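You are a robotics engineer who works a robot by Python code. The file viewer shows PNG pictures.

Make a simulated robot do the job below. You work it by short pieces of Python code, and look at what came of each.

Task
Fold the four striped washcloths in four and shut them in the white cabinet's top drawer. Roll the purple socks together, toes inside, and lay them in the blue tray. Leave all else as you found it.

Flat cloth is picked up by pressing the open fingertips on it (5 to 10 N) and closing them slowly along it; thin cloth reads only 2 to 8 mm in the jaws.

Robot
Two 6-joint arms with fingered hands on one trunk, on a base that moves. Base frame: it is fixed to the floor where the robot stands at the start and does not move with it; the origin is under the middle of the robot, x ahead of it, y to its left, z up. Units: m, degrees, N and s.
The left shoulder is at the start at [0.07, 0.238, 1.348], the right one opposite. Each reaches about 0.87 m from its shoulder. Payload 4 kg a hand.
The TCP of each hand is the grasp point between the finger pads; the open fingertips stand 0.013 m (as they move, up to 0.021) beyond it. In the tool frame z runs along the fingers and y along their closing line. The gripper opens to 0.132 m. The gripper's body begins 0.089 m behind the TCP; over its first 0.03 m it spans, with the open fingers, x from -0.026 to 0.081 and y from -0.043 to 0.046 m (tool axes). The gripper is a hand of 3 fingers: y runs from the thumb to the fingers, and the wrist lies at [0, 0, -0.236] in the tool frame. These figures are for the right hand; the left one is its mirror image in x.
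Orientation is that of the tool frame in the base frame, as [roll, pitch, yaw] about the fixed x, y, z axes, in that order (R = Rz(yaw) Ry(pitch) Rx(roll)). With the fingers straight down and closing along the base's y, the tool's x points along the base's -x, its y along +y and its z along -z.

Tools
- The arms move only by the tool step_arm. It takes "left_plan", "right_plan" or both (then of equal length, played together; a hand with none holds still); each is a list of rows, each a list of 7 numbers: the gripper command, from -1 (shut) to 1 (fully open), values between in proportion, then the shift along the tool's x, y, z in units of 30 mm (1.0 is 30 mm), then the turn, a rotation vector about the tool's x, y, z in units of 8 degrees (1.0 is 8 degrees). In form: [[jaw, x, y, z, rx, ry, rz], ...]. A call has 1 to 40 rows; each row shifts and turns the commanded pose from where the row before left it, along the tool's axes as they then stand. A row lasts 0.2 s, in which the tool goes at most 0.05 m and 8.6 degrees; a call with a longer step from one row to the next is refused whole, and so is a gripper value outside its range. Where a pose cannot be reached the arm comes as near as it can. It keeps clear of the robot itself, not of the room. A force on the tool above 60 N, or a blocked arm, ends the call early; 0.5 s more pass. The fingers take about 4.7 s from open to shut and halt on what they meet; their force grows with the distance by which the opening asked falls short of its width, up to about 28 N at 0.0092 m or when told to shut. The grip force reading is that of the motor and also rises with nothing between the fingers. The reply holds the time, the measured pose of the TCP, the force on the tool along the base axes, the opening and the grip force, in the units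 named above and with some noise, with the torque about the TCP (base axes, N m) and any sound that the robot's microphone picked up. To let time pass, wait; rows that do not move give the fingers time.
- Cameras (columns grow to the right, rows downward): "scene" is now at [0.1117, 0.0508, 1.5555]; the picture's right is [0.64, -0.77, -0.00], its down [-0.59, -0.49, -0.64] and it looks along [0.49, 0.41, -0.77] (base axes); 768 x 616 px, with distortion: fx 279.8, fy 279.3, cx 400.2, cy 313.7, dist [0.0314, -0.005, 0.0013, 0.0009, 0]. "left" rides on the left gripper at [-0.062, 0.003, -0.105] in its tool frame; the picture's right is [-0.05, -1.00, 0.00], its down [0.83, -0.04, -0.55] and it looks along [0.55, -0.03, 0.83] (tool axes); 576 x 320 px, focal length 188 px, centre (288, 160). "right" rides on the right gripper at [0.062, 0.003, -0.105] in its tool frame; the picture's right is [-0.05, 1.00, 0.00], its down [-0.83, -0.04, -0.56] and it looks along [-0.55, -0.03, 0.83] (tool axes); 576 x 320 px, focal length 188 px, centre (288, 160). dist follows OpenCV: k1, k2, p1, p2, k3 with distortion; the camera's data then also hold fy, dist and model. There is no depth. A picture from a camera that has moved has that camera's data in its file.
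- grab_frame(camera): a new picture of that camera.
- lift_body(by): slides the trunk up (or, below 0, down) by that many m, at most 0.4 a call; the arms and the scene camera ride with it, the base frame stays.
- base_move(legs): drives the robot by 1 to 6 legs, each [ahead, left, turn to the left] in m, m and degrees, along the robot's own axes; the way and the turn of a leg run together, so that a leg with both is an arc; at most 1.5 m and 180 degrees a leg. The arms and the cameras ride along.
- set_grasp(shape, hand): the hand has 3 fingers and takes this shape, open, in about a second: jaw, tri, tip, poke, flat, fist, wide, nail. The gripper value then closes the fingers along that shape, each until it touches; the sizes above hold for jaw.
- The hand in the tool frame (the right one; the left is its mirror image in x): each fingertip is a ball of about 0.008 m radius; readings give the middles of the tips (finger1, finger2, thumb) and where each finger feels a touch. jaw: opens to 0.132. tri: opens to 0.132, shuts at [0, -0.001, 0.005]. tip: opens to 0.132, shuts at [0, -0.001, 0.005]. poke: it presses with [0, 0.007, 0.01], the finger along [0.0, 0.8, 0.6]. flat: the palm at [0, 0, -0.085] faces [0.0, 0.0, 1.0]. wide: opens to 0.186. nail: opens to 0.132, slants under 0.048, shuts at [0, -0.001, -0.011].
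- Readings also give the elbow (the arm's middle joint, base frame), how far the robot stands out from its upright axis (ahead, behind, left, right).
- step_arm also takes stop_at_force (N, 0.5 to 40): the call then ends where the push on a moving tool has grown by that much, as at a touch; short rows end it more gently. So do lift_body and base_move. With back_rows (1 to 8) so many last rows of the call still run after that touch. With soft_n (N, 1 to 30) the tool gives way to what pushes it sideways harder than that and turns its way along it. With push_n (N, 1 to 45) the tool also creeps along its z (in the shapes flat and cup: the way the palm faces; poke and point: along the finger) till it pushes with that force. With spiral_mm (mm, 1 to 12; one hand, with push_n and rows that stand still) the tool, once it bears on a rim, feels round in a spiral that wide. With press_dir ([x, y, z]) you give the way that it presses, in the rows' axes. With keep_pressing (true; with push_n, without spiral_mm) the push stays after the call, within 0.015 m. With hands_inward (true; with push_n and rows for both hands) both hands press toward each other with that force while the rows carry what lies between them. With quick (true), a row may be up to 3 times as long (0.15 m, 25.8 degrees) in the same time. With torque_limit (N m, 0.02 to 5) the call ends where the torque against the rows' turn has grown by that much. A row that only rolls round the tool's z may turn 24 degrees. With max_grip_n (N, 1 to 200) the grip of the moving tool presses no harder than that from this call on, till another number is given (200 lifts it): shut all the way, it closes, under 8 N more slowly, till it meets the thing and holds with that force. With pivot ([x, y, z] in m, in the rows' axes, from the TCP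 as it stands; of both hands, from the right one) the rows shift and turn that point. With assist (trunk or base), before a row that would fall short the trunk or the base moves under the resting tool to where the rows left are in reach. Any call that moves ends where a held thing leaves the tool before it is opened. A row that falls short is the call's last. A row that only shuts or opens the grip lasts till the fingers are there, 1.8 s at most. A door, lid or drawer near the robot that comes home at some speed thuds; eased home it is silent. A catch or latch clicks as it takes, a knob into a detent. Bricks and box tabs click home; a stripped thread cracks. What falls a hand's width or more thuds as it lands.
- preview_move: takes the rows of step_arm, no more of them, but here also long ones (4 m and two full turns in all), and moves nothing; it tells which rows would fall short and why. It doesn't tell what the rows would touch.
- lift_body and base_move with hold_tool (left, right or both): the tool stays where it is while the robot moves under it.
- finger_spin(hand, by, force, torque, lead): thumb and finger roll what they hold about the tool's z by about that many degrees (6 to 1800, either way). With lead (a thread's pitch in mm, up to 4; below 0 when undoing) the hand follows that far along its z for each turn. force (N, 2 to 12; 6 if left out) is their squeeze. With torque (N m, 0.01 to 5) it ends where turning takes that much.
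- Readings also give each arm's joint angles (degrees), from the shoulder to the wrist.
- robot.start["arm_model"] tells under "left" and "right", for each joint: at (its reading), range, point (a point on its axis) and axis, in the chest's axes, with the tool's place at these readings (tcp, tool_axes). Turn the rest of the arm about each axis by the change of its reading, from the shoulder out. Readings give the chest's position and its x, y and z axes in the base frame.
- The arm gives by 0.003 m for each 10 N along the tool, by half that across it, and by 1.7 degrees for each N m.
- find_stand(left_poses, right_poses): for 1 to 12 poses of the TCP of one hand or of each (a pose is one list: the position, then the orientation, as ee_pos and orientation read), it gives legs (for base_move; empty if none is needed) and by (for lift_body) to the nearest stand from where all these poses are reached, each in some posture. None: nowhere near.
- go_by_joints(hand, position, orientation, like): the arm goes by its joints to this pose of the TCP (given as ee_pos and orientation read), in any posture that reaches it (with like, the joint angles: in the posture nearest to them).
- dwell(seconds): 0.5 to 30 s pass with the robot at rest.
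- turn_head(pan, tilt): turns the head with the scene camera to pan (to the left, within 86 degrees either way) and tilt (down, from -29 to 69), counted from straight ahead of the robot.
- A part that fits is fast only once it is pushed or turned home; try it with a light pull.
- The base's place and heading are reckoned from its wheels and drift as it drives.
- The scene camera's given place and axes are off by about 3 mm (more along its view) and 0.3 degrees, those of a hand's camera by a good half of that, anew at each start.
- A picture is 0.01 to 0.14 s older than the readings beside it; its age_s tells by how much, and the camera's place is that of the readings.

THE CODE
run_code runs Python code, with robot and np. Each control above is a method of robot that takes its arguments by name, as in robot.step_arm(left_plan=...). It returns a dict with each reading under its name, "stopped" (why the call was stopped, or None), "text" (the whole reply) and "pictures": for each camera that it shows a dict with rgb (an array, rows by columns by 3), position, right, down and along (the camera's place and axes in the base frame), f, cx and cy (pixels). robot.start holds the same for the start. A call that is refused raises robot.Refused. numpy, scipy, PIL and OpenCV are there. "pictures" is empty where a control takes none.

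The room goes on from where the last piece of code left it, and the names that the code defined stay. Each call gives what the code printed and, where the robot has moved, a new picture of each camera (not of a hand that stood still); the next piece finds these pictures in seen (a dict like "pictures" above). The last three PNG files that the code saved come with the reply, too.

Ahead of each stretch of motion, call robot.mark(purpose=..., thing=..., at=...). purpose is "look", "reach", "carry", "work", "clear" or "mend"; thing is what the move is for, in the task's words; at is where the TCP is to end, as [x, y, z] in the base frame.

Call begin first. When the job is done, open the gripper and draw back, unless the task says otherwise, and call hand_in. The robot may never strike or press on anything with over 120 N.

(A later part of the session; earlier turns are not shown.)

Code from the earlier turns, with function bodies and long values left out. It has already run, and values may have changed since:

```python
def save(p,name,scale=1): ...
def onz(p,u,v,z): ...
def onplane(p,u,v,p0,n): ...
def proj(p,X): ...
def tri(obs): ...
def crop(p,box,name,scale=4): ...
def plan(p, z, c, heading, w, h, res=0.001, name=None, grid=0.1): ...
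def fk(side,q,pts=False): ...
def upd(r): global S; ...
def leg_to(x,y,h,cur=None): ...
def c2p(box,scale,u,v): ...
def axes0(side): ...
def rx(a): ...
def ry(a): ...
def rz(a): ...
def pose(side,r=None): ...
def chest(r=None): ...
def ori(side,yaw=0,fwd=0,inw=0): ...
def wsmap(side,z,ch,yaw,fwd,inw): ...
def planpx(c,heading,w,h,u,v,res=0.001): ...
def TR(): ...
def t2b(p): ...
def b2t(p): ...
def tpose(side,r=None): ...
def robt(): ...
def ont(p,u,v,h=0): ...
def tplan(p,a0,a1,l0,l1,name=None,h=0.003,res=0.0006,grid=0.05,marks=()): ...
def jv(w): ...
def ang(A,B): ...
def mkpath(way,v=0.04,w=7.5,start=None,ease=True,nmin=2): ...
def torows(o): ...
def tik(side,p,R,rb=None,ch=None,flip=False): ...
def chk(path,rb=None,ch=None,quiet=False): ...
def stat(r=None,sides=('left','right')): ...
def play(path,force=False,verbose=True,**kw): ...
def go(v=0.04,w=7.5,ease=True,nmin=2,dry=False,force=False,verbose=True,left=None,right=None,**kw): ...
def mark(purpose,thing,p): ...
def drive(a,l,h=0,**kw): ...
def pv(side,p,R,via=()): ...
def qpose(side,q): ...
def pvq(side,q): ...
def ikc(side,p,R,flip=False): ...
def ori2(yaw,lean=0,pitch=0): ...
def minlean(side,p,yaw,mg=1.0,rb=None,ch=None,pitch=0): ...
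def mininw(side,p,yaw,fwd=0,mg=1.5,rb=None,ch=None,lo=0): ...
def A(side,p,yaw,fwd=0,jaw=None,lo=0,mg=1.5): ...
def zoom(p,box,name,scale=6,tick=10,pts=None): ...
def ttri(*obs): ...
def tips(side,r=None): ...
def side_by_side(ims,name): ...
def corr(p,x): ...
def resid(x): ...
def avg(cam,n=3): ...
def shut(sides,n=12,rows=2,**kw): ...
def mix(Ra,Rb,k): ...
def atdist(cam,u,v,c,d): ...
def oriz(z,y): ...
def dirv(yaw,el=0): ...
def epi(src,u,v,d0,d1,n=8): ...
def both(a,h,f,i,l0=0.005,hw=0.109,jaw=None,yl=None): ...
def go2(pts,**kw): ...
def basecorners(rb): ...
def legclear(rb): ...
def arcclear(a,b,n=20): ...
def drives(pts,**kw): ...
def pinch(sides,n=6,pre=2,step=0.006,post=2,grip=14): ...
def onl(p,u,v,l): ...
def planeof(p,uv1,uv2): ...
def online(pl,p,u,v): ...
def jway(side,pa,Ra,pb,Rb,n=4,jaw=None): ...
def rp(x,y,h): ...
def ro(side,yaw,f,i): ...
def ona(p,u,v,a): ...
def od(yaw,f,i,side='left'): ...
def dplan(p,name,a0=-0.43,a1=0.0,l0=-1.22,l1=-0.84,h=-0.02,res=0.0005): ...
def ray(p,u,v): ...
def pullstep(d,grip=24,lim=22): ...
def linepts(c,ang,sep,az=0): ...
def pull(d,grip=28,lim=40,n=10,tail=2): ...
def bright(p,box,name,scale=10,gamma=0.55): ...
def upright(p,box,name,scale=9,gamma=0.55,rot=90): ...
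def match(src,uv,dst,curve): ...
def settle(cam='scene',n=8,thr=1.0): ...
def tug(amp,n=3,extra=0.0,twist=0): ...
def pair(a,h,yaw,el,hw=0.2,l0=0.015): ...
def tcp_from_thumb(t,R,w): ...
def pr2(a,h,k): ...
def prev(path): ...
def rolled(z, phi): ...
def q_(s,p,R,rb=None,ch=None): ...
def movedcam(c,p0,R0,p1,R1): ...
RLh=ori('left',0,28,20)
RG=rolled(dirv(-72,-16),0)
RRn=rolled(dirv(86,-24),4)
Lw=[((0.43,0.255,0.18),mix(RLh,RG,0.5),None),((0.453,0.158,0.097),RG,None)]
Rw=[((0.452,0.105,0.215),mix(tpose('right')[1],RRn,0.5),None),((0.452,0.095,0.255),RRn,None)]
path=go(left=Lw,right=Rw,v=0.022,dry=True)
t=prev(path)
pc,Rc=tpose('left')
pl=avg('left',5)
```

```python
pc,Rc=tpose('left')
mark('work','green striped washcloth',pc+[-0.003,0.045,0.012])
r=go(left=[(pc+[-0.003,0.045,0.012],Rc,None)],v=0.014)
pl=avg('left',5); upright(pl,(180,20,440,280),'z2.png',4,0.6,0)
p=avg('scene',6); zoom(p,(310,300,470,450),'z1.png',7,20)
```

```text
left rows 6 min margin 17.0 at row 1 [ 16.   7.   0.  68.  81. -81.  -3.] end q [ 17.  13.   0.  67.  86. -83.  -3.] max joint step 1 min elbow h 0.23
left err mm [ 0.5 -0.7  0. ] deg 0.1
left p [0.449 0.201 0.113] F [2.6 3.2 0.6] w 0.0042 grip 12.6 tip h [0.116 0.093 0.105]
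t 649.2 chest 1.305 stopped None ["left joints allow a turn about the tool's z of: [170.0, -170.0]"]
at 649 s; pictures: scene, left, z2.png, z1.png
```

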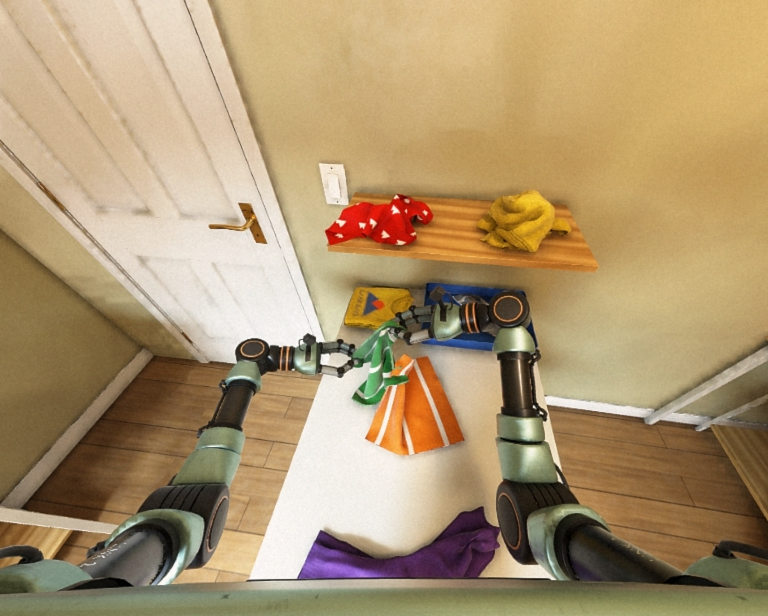

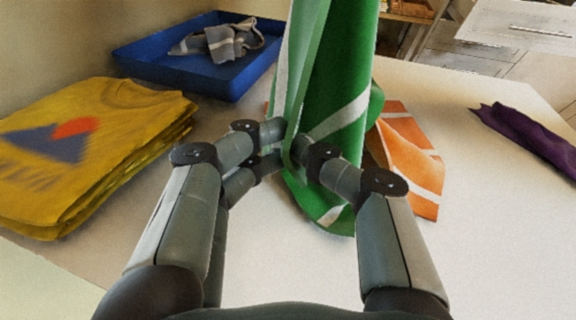

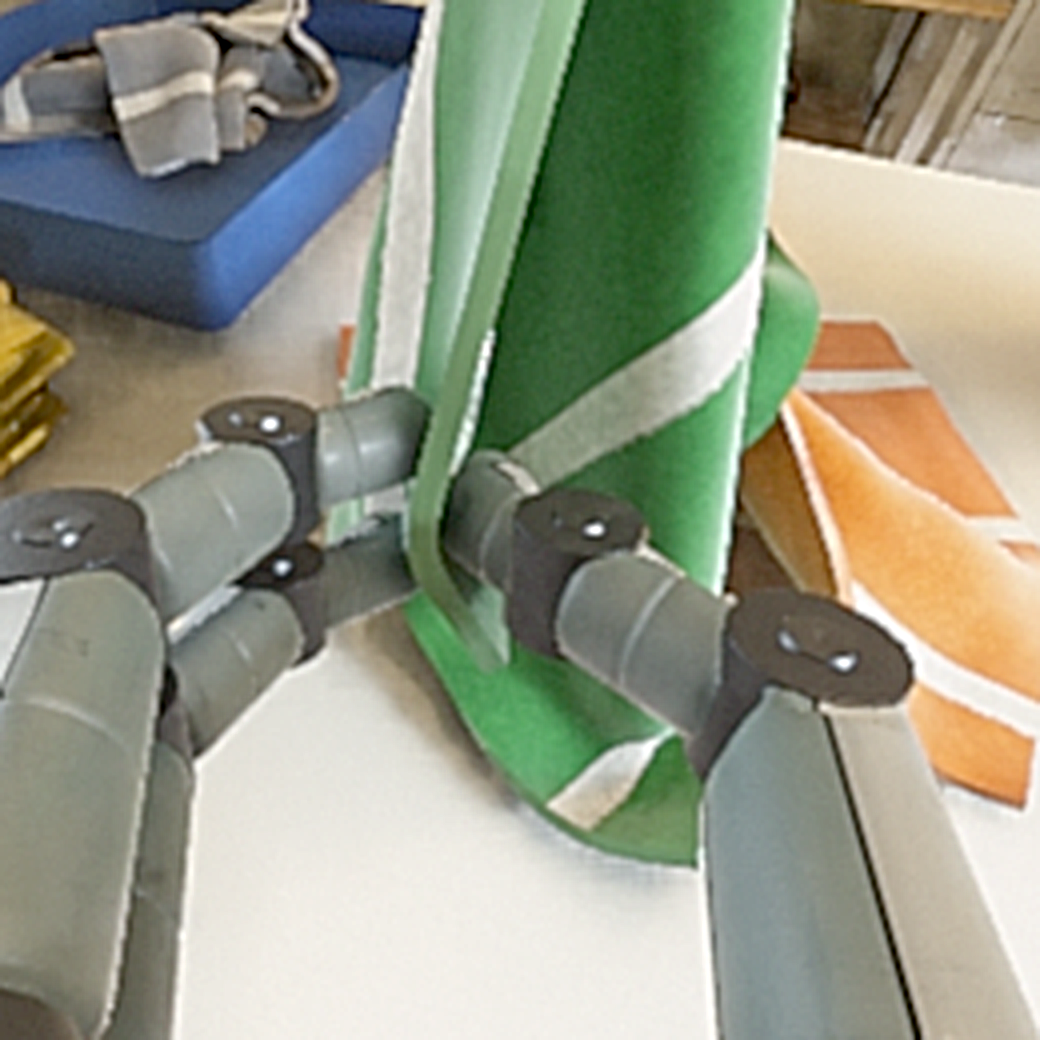

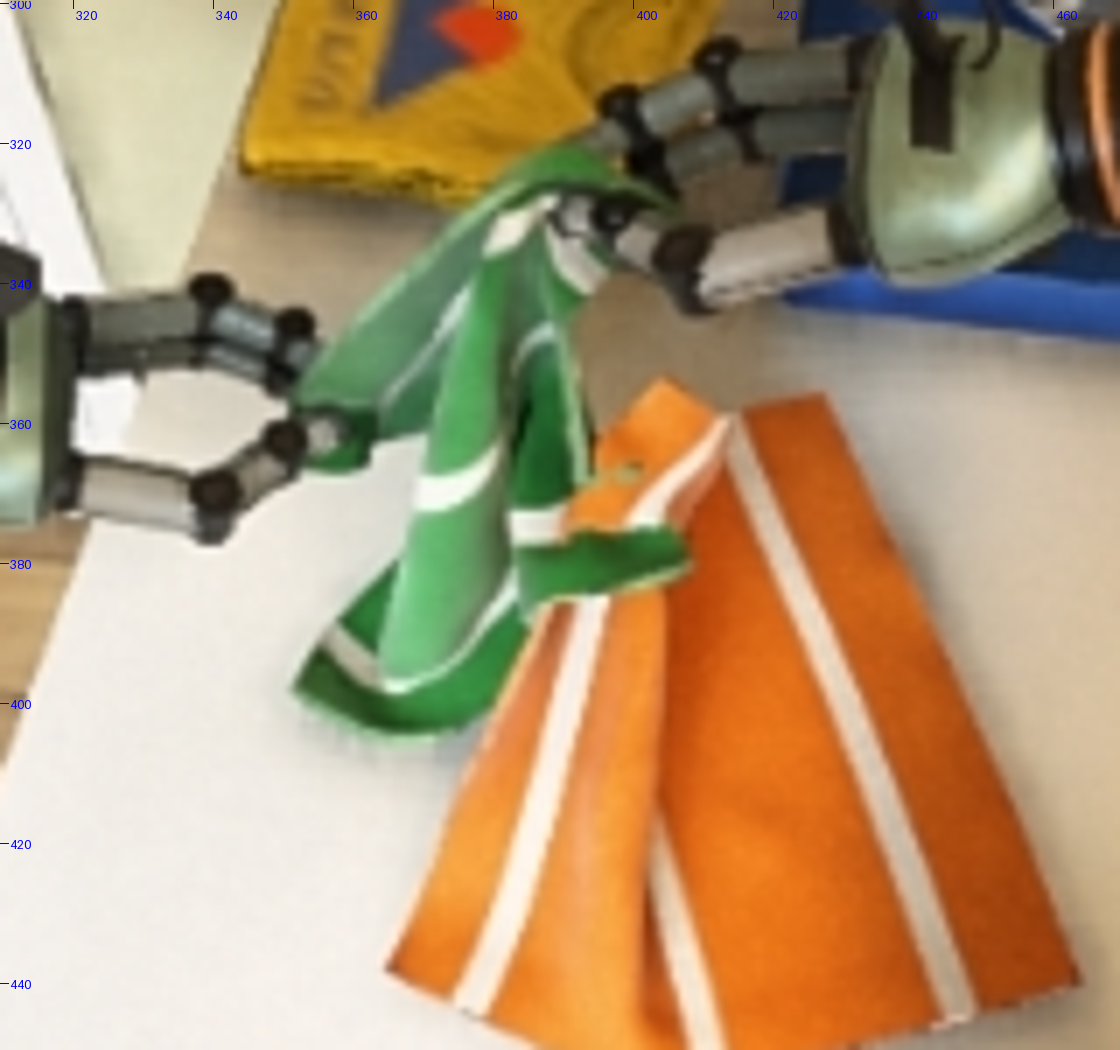

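```python
RLh=ori('left',0,28,0)
print(q_('left',(0.365,0.298,0.255),RLh))
RRh=rolled(dirv(93,-27),4)
Lw=[((0.43,0.26,0.175),mix(Rc,RLh,0.5),None),((0.37,0.293,0.255),RLh,None)]
Rw=[((0.44,0.097,0.245),mix(tpose('right')[1],RRh,0.5),None),((0.42,0.105,0.222),RRh,None)]
path=go(left=Lw,right=Rw,v=0.022,dry=True); t=prev(path); print(t)
print([round(float(np.linalg.norm(a[0]-b[0])),3) for a,b in zip(path['left'],path['right'])])
if 'every row is in reach' in t:
    mark('work','green striped washcloth',Lw[-1][0])
    r=play(path); settle(n=6)
    p=avg('scene',8); pr=avg('right',3); pl=avg('left',3)
    zoom(p,(270,310,490,480),'z1.png',6,20); save(pr,'r.png',2); save(pl,'l.png',2)
```

```text
[  11    0    0  135    4 -118   -5] m-3
left rows 13 min margin -2.9 at row 13 [  11.   -3.    0.  134.    1. -118.   -7.] end q [  11.   -3.    0.  134.    1. -118.   -7.] max joint step 10 min elbow h 0.22
right rows 13 min margin -0.7 at row 13 [ 15. -10.   0.  99.  53. -98.  26.] end q [ 15. -10.   0.  99.  53. -98.  26.] max joint step 1 min elbow h 0.23
left hand would fall short: row 12, 13 (row 12: joint 5 at its end (1 is at the shoulder); short by 0.007 m and 2.0 degrees; the last pose is in reach with the trunk moved by 0.05 m; with assist the robot looks for a place from which the rows are in reach)
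left fingertips at the last pose, as now bent (base frame): [[-0.874, 1.018, 1.033], [-0.898, 1.016, 1.033], [-0.884, 1.002, 1.027]]
right fingertips at the last pose, as now bent (base frame): [[-0.713, 1.081, 1.008], [-0.703, 1.08, 0.986], [-0.705, 1.068, 0.999]]
[0.178, 0.178, 0.177, 0.177, 0.177, 0.177, 0.177, 0.178, 0.179, 0.181, 0.184, 0.189, 0.194, 0.197]
at 649 s; pictures: scene
```

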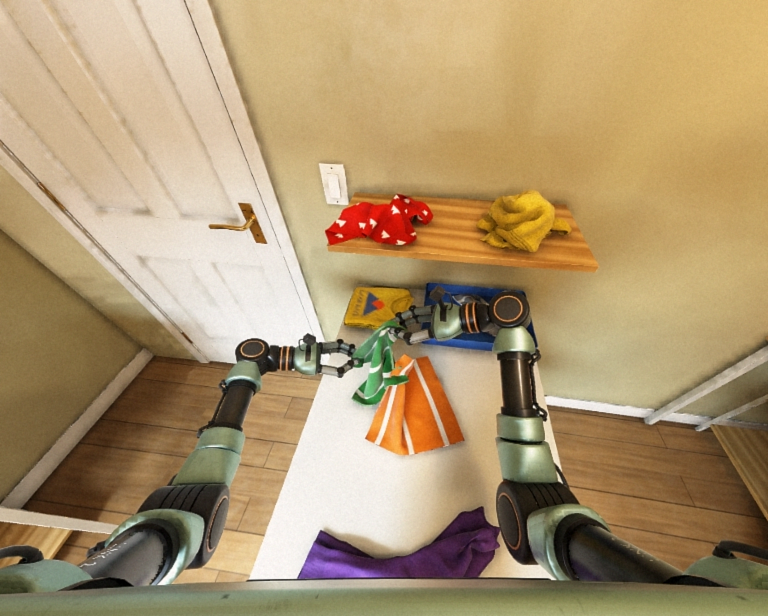

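```python
RLh=ori('left',0,32,12)
RRh=rolled(dirv(94,-22),4)
Lw=[((0.43,0.26,0.175),mix(Rc,RLh,0.5),None),((0.37,0.293,0.255),RLh,None)]
Rw=[((0.44,0.097,0.245),mix(tpose('right')[1],RRh,0.5),None),((0.42,0.105,0.222),RRh,None)]
path=go(left=Lw,right=Rw,v=0.022,dry=True); t=prev(path); print(t)
if 'every row is in reach' in t:
    mark('work','green striped washcloth',Lw[-1][0])
    r=play(path); settle(n=6)
    p=avg('scene',8); pr=avg('right',3); pl=avg('left',3)
    zoom(p,(270,310,490,480),'z1.png',6,20); save(pr,'r.png',2); save(pl,'l.png',2)
```

```text
left rows 12 min margin 10.0 at row 12 [   7.   21.    0.  134.   37. -104.   13.] end q [   7.   21.    0.  134.   37. -104.   13.] max joint step 7 min elbow h 0.24
right rows 12 min margin 1.4 at row 12 [ 14.  -8.   0.  96.  60. -95.  24.] end q [ 14.  -8.   0.  96.  60. -95.  24.] max joint step 1 min elbow h 0.23
every row is in reach
left fingertips at the last pose, as now bent (base frame): [[-0.873, 1.017, 1.036], [-0.897, 1.018, 1.032], [-0.884, 1.003, 1.027]]
right fingertips at the last pose, as now bent (base frame): [[-0.713, 1.081, 1.009], [-0.704, 1.08, 0.986], [-0.705, 1.068, 0.999]]
left rows 12 min margin 10.0 at row 12 [   7.   21.    0.  134.   37. -104.   13.] end q [   7.   21.    0.  134.   37. -104.   13.] max joint step 7 min elbow h 0.24
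right rows 12 min margin 1.4 at row 12 [ 14.  -8.   0.  96.  60. -95.  24.] end q [ 14.  -8.   0.  96.  60. -95.  24.] max joint step 1 min elbow h 0.23
left err mm [-0.9  0.7 -0.5] deg 0.2
right err mm [0.2 0.  0.1] deg 0.4
left p [0.369 0.294 0.254] F [0.4 0.9 0.4] w 0.0042 grip 13.1 tip h [0.249 0.245 0.241]
right p [0.42  0.105 0.222] F [ 0.5  0.1 -1.2] w 0.0 grip 13.3 tip h [0.222 0.2   0.213]
t 652.1 chest 1.305 stopped None ["left joints allow a turn about the tool's z of: [180.0, -150.0]", "right joints allow a turn about the tool's z of: [140.0, -190.0]"]
diff 271; diff 231; diff 0;
at 653 s; pictures: scene, right, left, z1.png, r.png, l.png
```

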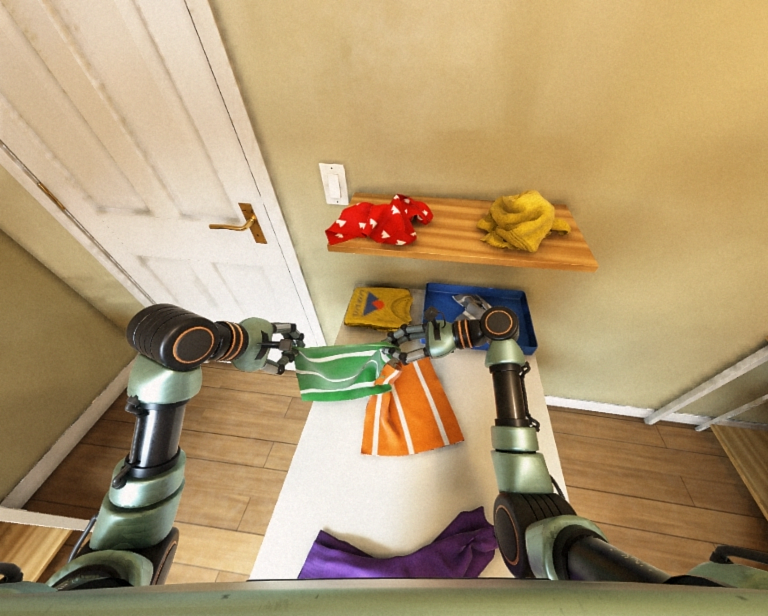

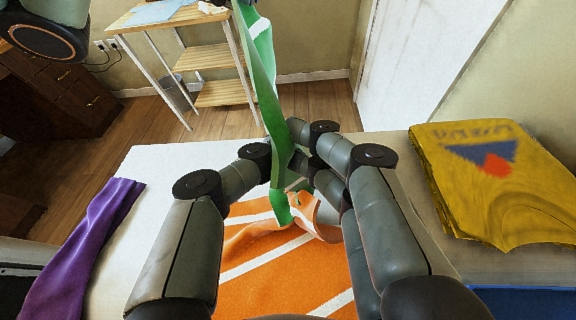

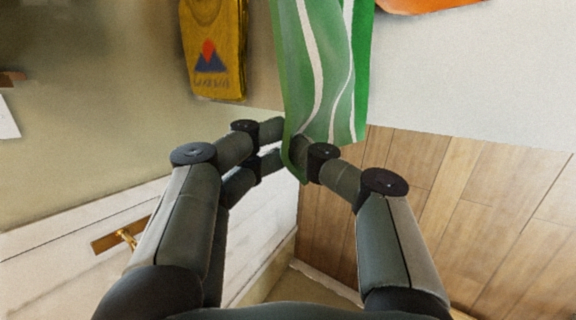

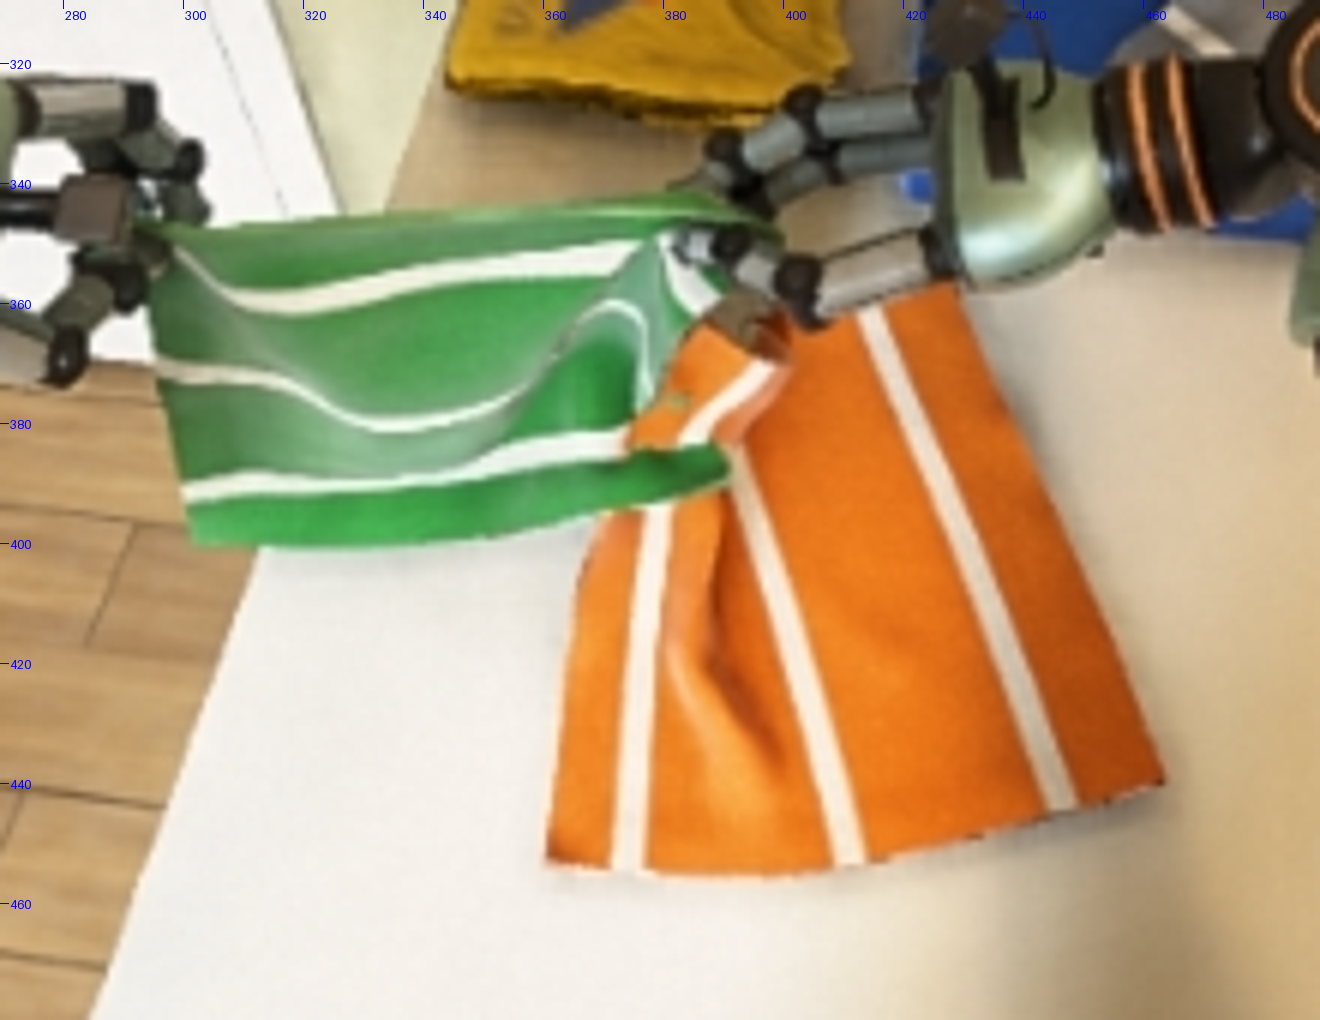

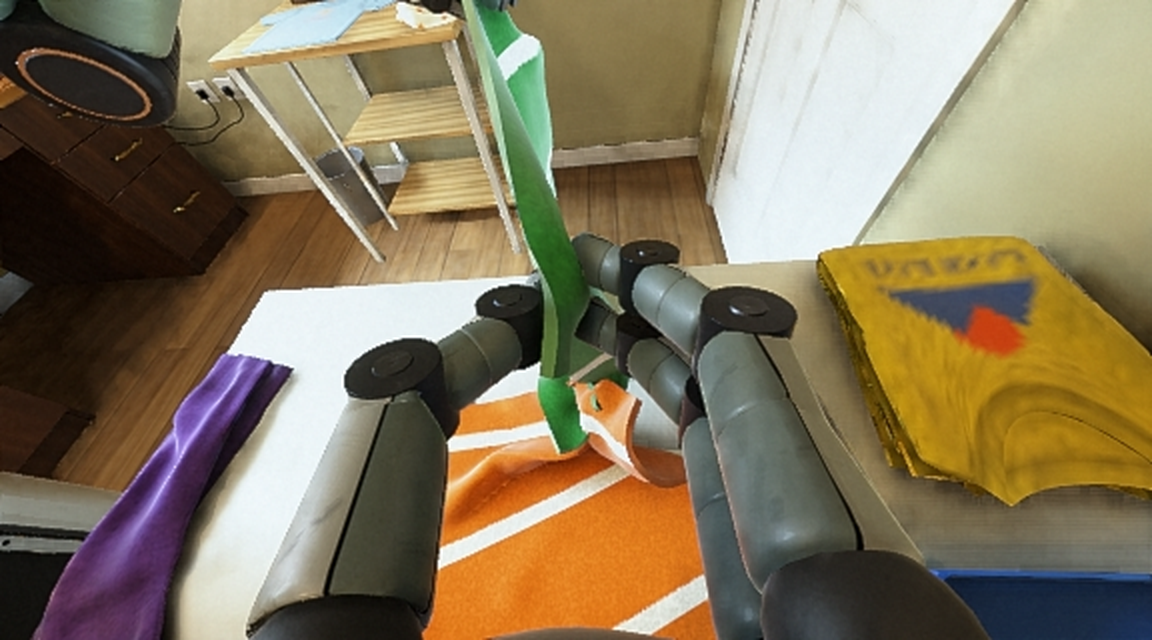

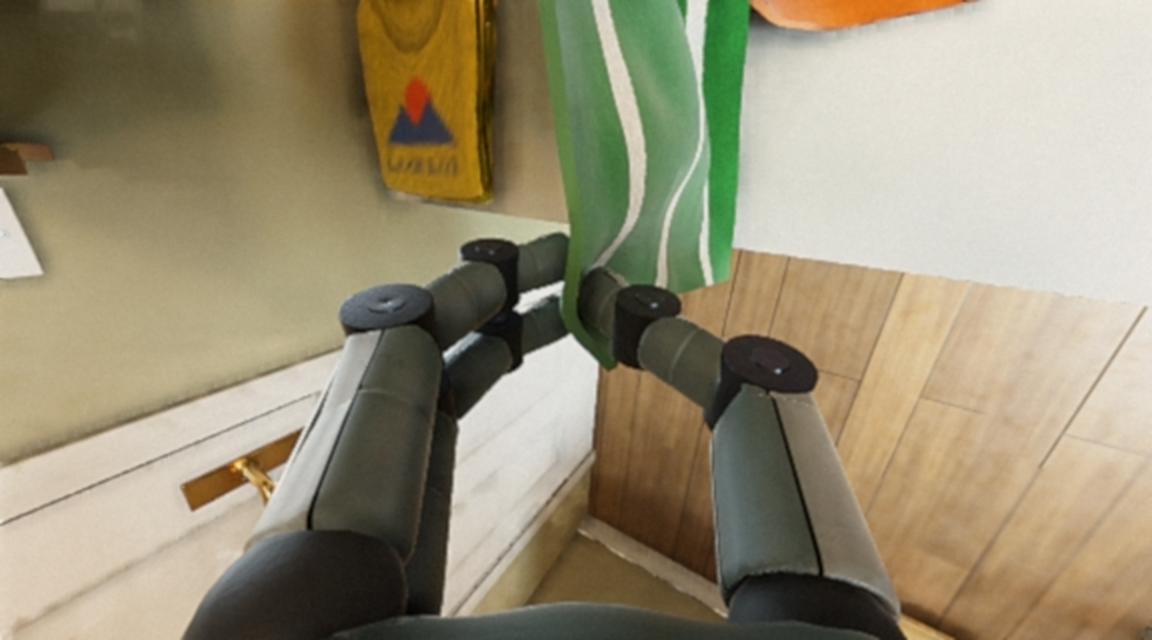

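```python
print('P3',ttri((p,301.5,400),(pl,364,141)),'P4',ttri((p,391,390),(pr,281,226)))
Lw=[((0.395,0.298,0.228),ori('left',0,32,10),None),((0.46,0.303,0.185),ori('left',0,32,8),None),((0.51,0.305,0.125),ori('left',0,32,6),None)]
Rw=[((0.445,0.108,0.20),rolled(dirv(94,-23),5),None),((0.485,0.11,0.16),rolled(dirv(93,-24),6),None),((0.51,0.11,0.113),rolled(dirv(92,-25),6),None)]
path=go(left=Lw,right=Rw,v=0.018,dry=True); t=prev(path); print(t)
print([round(float(np.linalg.norm(a[0]-b[0])),3) for a,b in zip(path['left'],path['right'])])
if 'every row is in reach' in t:
    mark('work','green striped washcloth',Lw[-1][0])
    r=play(path); settle(n=6)
    p=avg('scene',8); pr=avg('right',3); pl=avg('left',3)
    zoom(p,(280,300,480,470),'z1.png',6,20); save(pr,'r.png',2); save(pl,'l.png',2)
```

```text
P3 (array([0.358, 0.338, 0.019]), array([0.2, 0.3])) P4 (array([0.393, 0.099, 0.07 ]), array([0.1, 0.2]))
left rows 13 min margin 10.9 at row 1 [   7.   21.    0.  133.   35. -103.   12.] end q [ 17.   2.   0.  96.  13. -82.  -8.] max joint step 4 min elbow h 0.22
right rows 13 min margin 1.6 at row 1 [ 15.  -8.   0.  95.  60. -94.  23.] end q [ 30.  -5.   0.  56.  61. -81.   6.] max joint step 4 min elbow h 0.23
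every row is in reach
left fingertips at the last pose, as now bent (base frame): [[-0.897, 1.157, 0.906], [-0.921, 1.157, 0.903], [-0.908, 1.143, 0.898]]
right fingertips at the last pose, as now bent (base frame): [[-0.726, 1.171, 0.899], [-0.717, 1.168, 0.877], [-0.719, 1.157, 0.89]]
[0.198, 0.198, 0.199, 0.198, 0.198, 0.198, 0.197, 0.196, 0.196, 0.196, 0.196, 0.196, 0.195, 0.195]
left rows 13 min margin 10.9 at row 1 [   7.   21.    0.  133.   35. -103.   12.] end q [ 17.   2.   0.  96.  13. -82.  -8.] max joint step 4 min elbow h 0.22
right rows 13 min margin 1.6 at row 1 [ 15.  -8.   0.  95.  60. -94.  23.] end q [ 30.  -5.   0.  56.  61. -81.   6.] max joint step 4 min elbow h 0.23
left err mm [ 0.2 -0.3 -0.1] deg 0.3
right err mm [ 0.  -0.8 -0.3] deg 0.4
left p [0.51  0.305 0.125] F [-0.2  0.2  1.1] w 0.0042 grip 13.2 tip h [0.118 0.117 0.111]
right p [0.51  0.109 0.113] F [ 0.5 -0.1 -0.9] w 0.0 grip 13.3 tip h [0.112 0.091 0.103]
t 655.8 chest 1.305 stopped None ["left joints allow a turn about the tool's z of: [160.0, -180.0]", "right joints allow a turn about the tool's z of: [160.0, -170.0]"]
diff 0;
at 656 s; pictures: scene, right, left, z1.png, r.png, l.png
```

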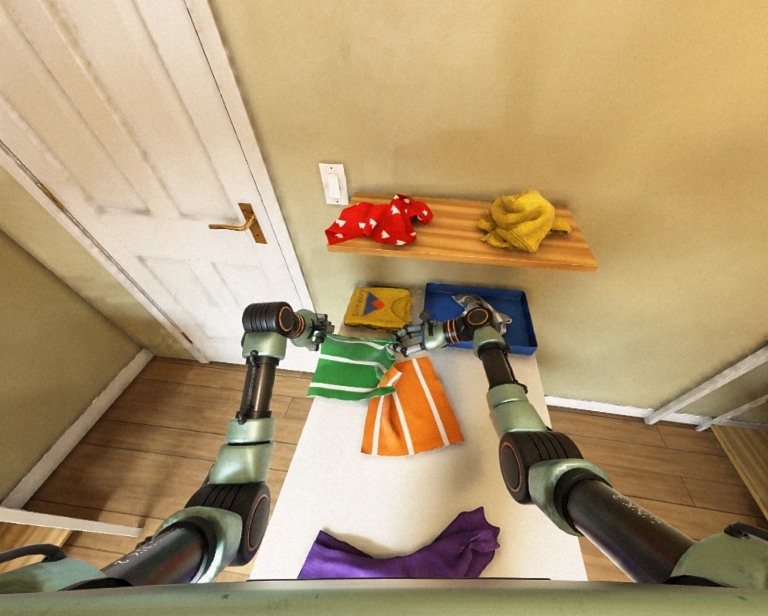

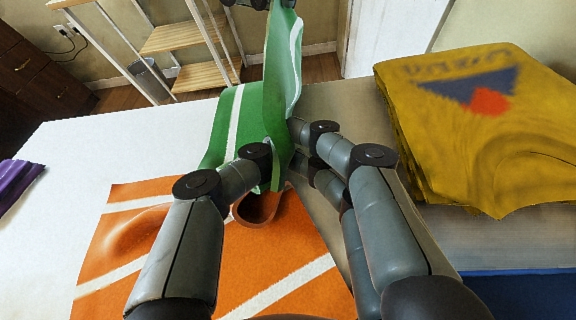

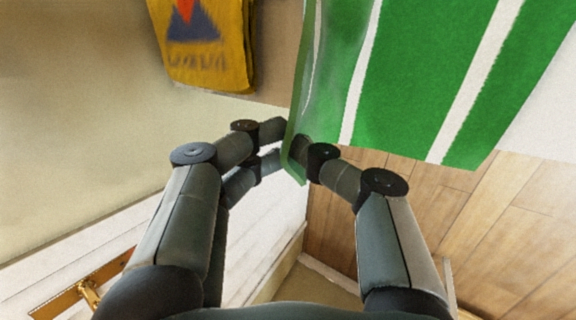

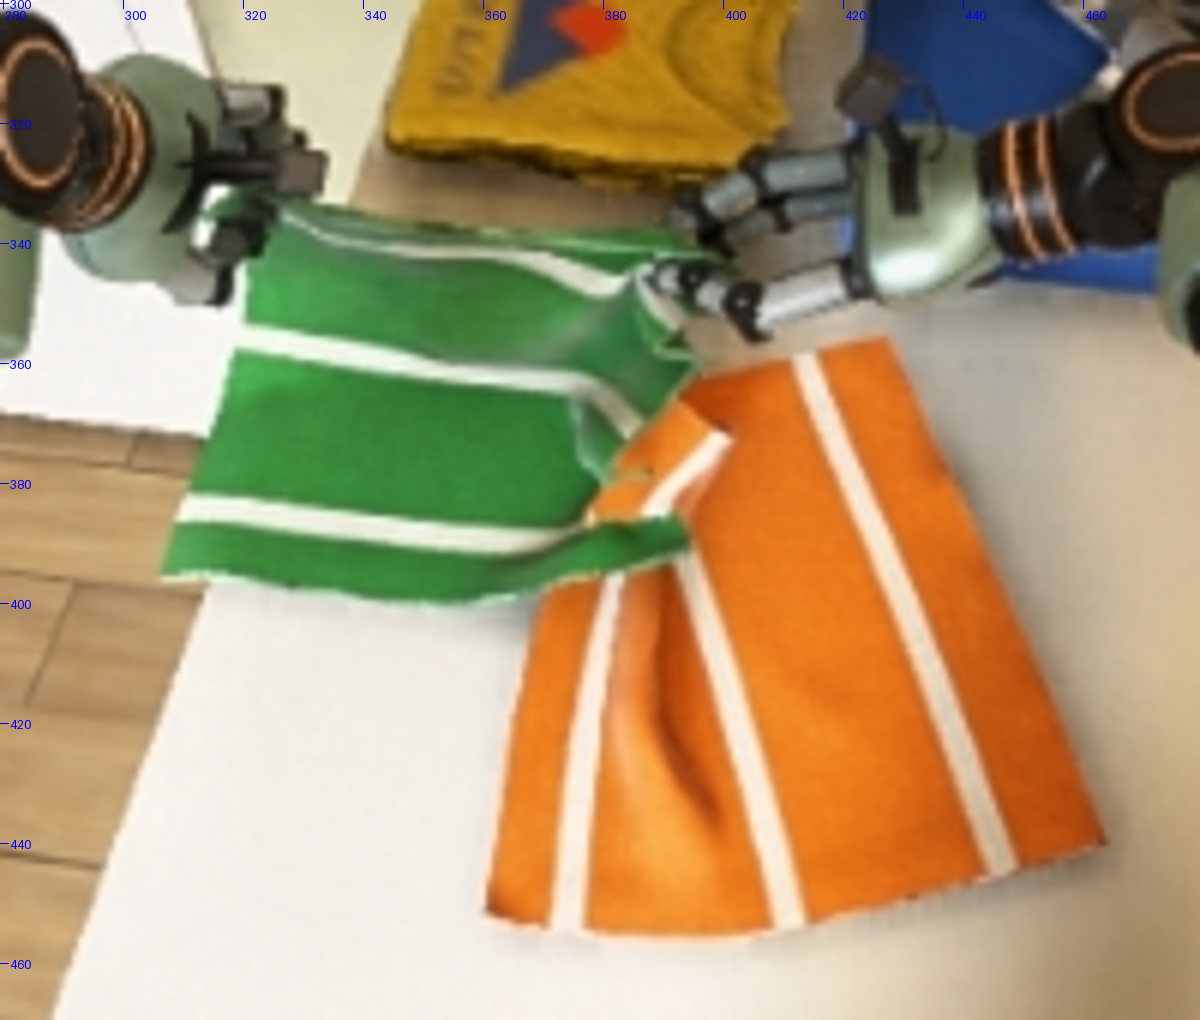

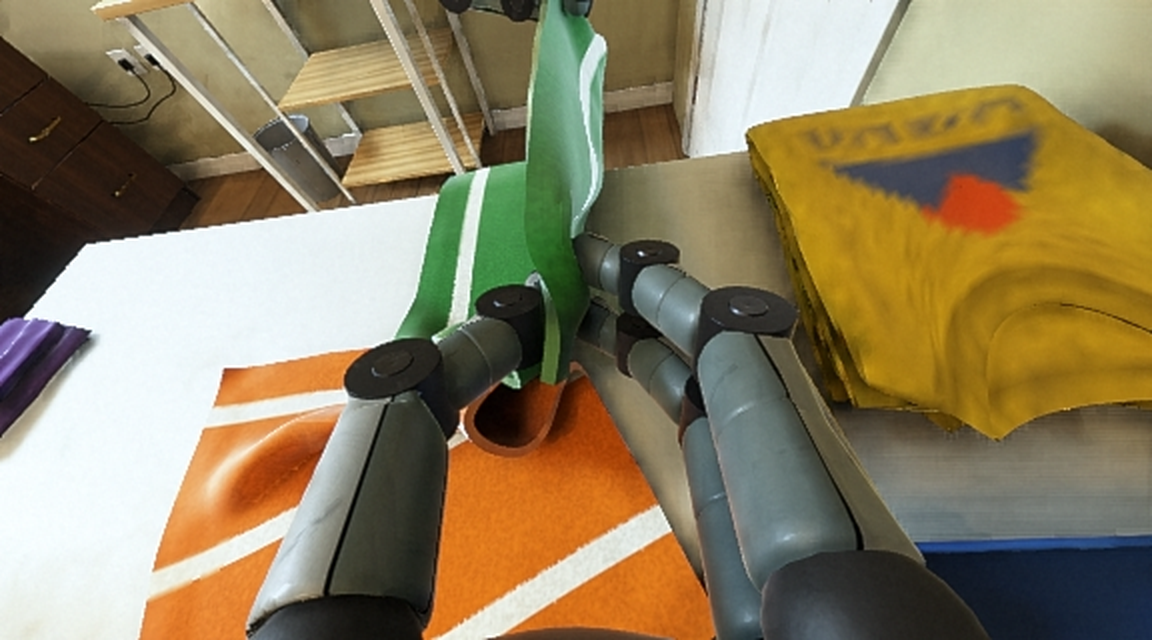

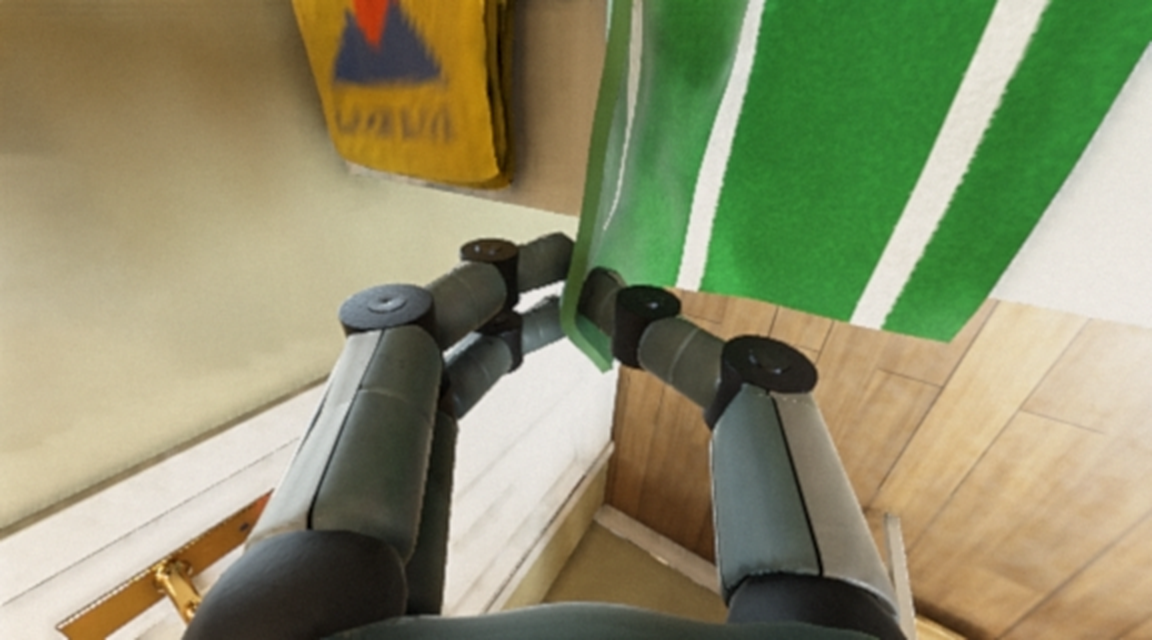

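```python
P3,e=ttri((p,306.5,395.5),(pl,475,170)); print('P3',P3,e)
print('P4',[np.round(ont(p,394.5,390.5,h),3) for h in (0.02,0.035,0.05)],'mid edge',ont(p,350,400,0.004))
E=P3[0]
Lw=[((E+0.095,0.307,0.099),ori('left',0,30,6),None),((E+0.052,0.309,0.064),ori('left',0,30,6),None),((E+0.028,0.309,0.036),ori('left',0,32,6),None)]
Rw=[((0.475,0.112,0.108),rolled(dirv(93,-24),-10),None),((0.445,0.114,0.088),rolled(dirv(93,-24),-26),None),((0.425,0.116,0.066),rolled(dirv(93,-24),-38),None)]
path=go(left=Lw,right=Rw,v=0.016,dry=True); t=prev(path); print(t)
print([round(float(np.linalg.norm(a[0]-b[0])),3) for a,b in zip(path['left'],path['right'])])
if 'every row is in reach' in t:
    mark('work','green striped washcloth',Lw[-1][0])
    r=play(path); settle(n=4)
    p=avg('scene',8); pr=avg('right',4); pl=avg('left',4)
    zoom(p,(280,320,450,440),'z1.png',8,20); save(pr,'r.png',2); save(pl,'l.png',2)
```

```text
P3 [ 0.382  0.337 -0.003] [0.5 1.4]
P4 [array([0.418, 0.095, 0.02 ]), array([0.411, 0.093, 0.035]), array([0.403, 0.092, 0.05 ])] mid edge [0.382 0.213 0.004]
left rows 11 min margin 12.1 at row 1 [ 16.   3.   0.  96.  13. -81.  -8.] end q [ -3.   7.   0. 104.  17. -69.  -9.] max joint step 3 min elbow h 0.21
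right rows 11 min margin 2.2 at row 11 [ 14.  -7.   0.  69.  60. -81. -41.] end q [ 14.  -7.   0.  69.  60. -81. -41.] max joint step 6 min elbow h 0.23
every row is in reach
left fingertips at the last pose, as now bent (base frame): [[-0.892, 1.057, 0.817], [-0.916, 1.057, 0.815], [-0.903, 1.043, 0.81]]
right fingertips at the last pose, as now bent (base frame): [[-0.724, 1.076, 0.853], [-0.719, 1.09, 0.835], [-0.716, 1.074, 0.838]]
[0.196, 0.196, 0.195, 0.195, 0.195, 0.196, 0.196, 0.197, 0.197, 0.196, 0.196, 0.196]
left rows 11 min margin 12.1 at row 1 [ 16.   3.   0.  96.  13. -81.  -8.] end q [ -3.   7.   0. 104.  17. -69.  -9.] max joint step 3 min elbow h 0.21
right rows 11 min margin 2.2 at row 11 [ 14.  -7.   0.  69.  60. -81. -41.] end q [ 14.  -7.   0.  69.  60. -81. -41.] max joint step 6 min elbow h 0.23
left err mm [-1.2 -0.8  0.9] deg 0.4
right err mm [-0.6  0.7 -0.3] deg 0.3
left p [0.409 0.308 0.037] F [ 0.2 -0.3  1. ] w 0.0042 grip 13.0 tip h [0.03  0.029 0.023]
right p [0.424 0.117 0.066] F [ 0.9  0.4 -0.8] w 0.0 grip 13.1 tip h [0.066 0.049 0.051]
t 658.6 chest 1.305 stopped None ["left joints allow a turn about the tool's z of: [160.0, -180.0]", "right joints allow a turn about the tool's z of: [210.0, -130.0]"]
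diff 0;
at 659 s; pictures: scene, right, left, z1.png, r.png, l.png
```

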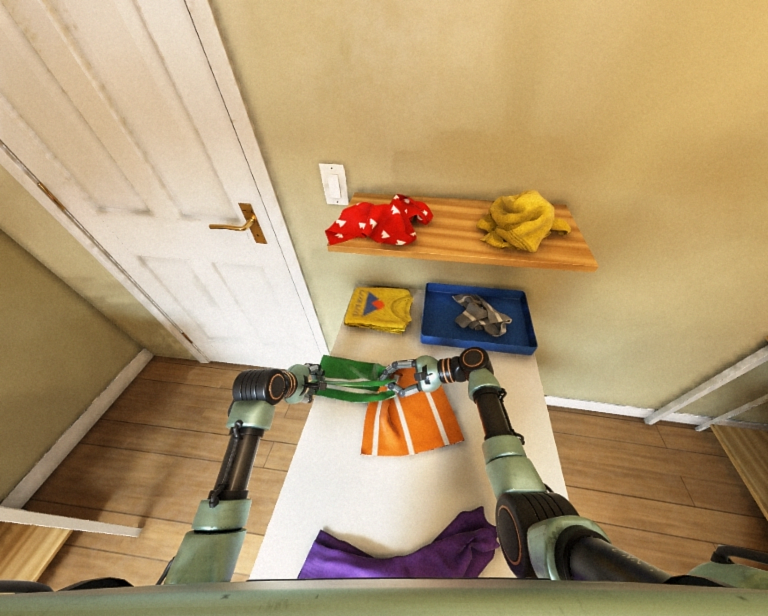

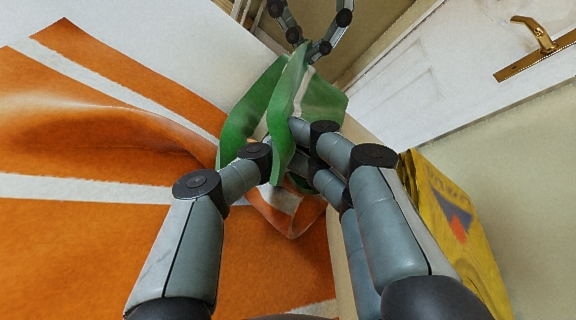

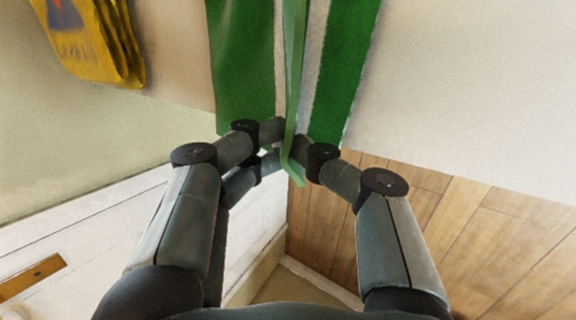

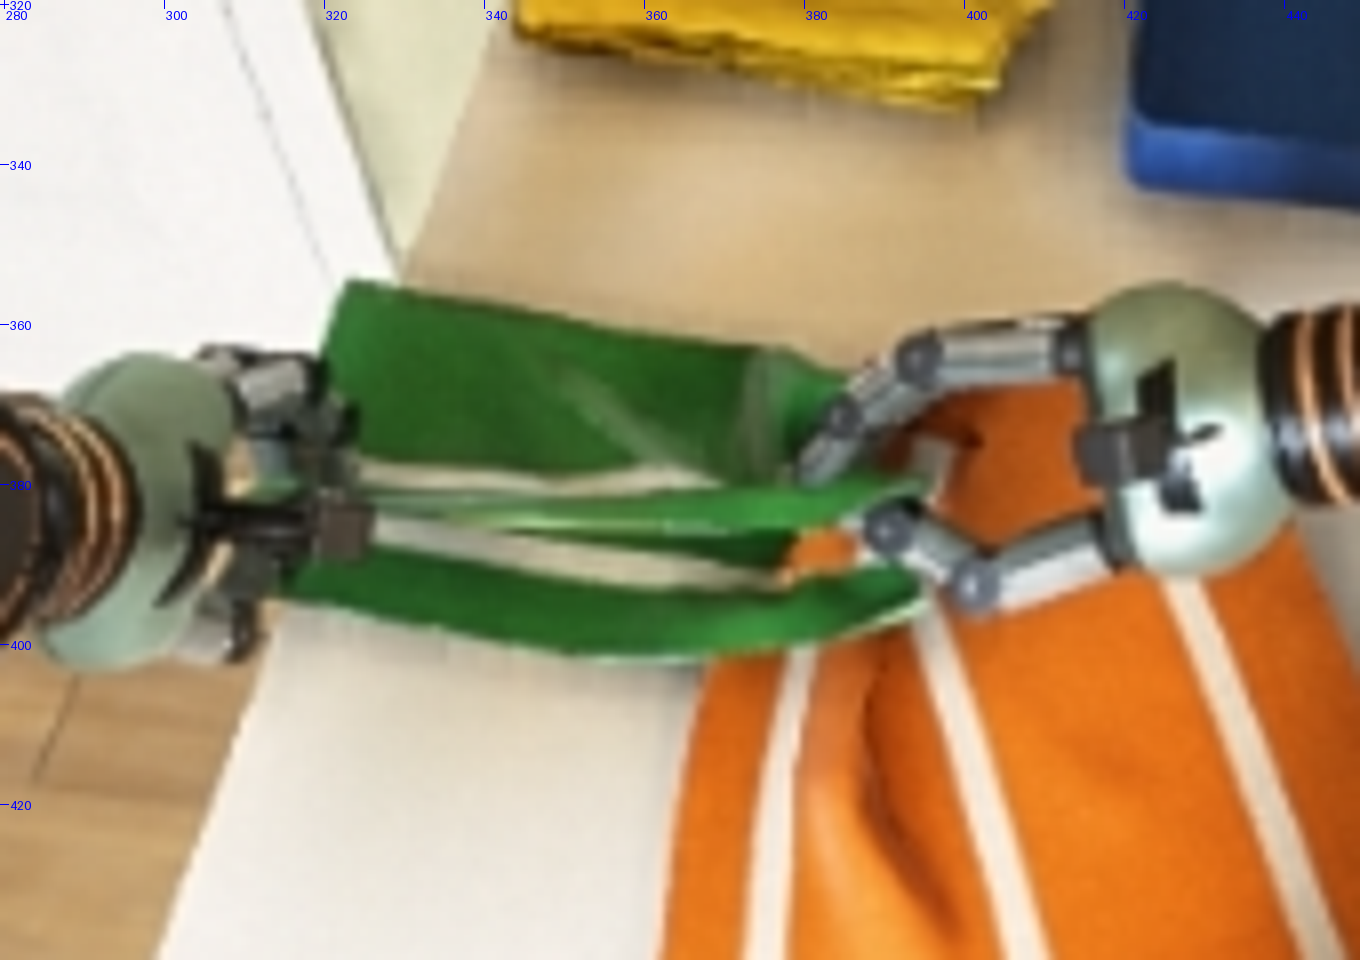

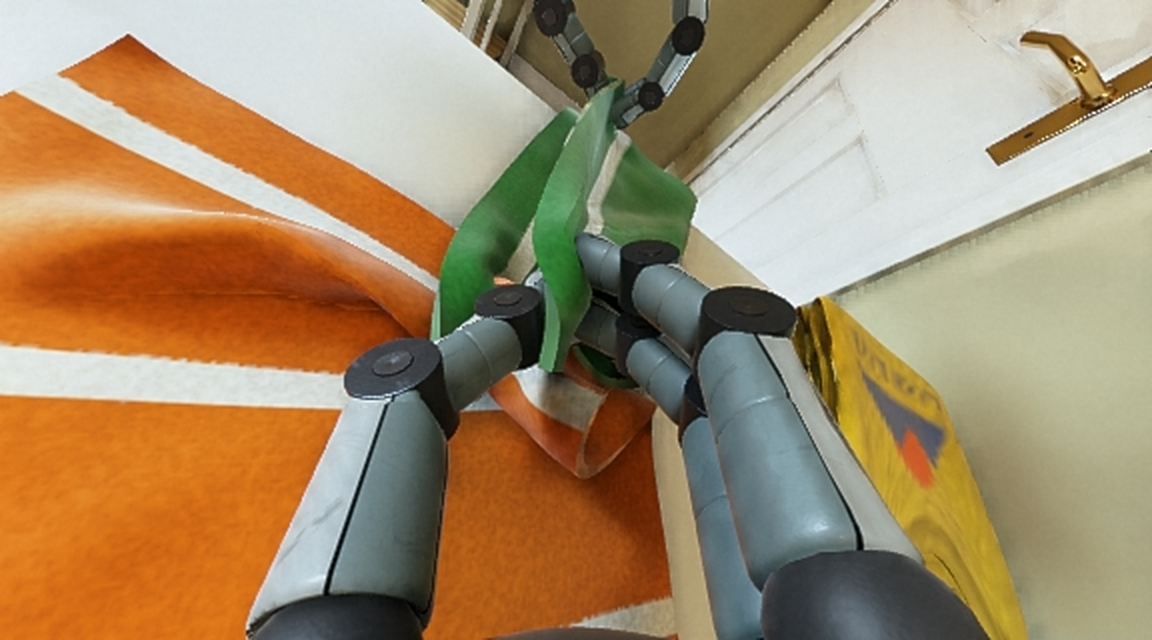

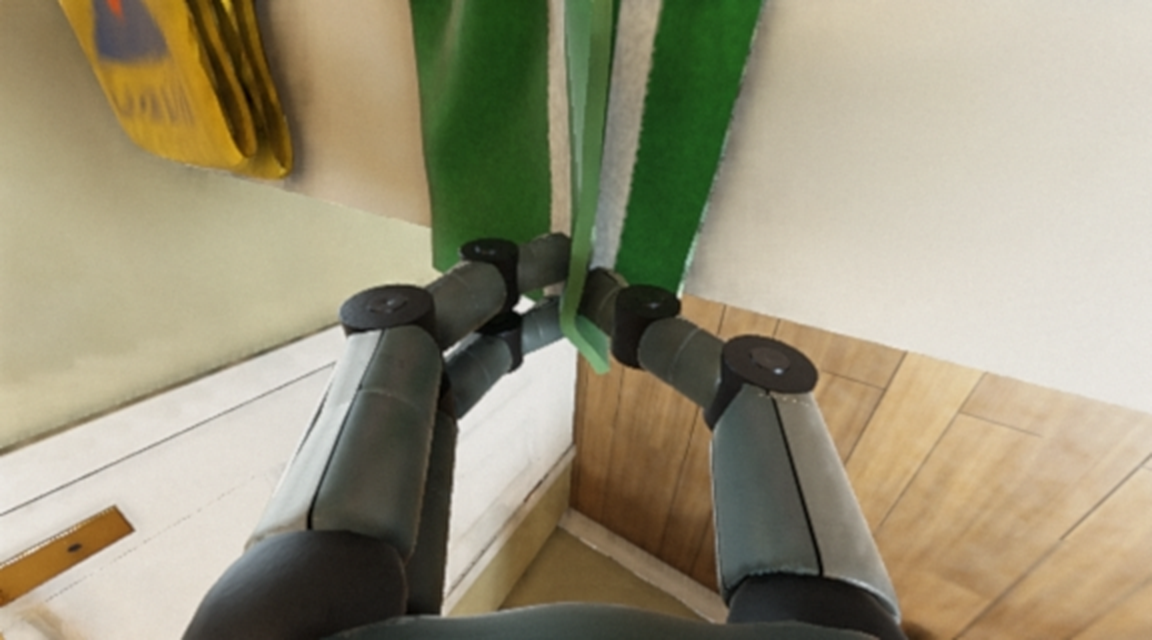

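```python
p=avg('scene',3); save(p,'s.png',1.5)
print(robt(), tpose('left'), tpose('right'))
```

```text
[-0.069  0.015  7.8  ] (array([0.409, 0.308, 0.037]), array([[ 0.056,  0.851,  0.522],
       [ 0.994,  0.   , -0.106],
       [-0.091,  0.525, -0.846]])) (array([0.424, 0.117, 0.066]), array([[-0.631,  0.774, -0.05 ],
       [ 0.284,  0.29 ,  0.914],
       [ 0.722,  0.563, -0.403]]))
at 659 s; pictures: s.png
```

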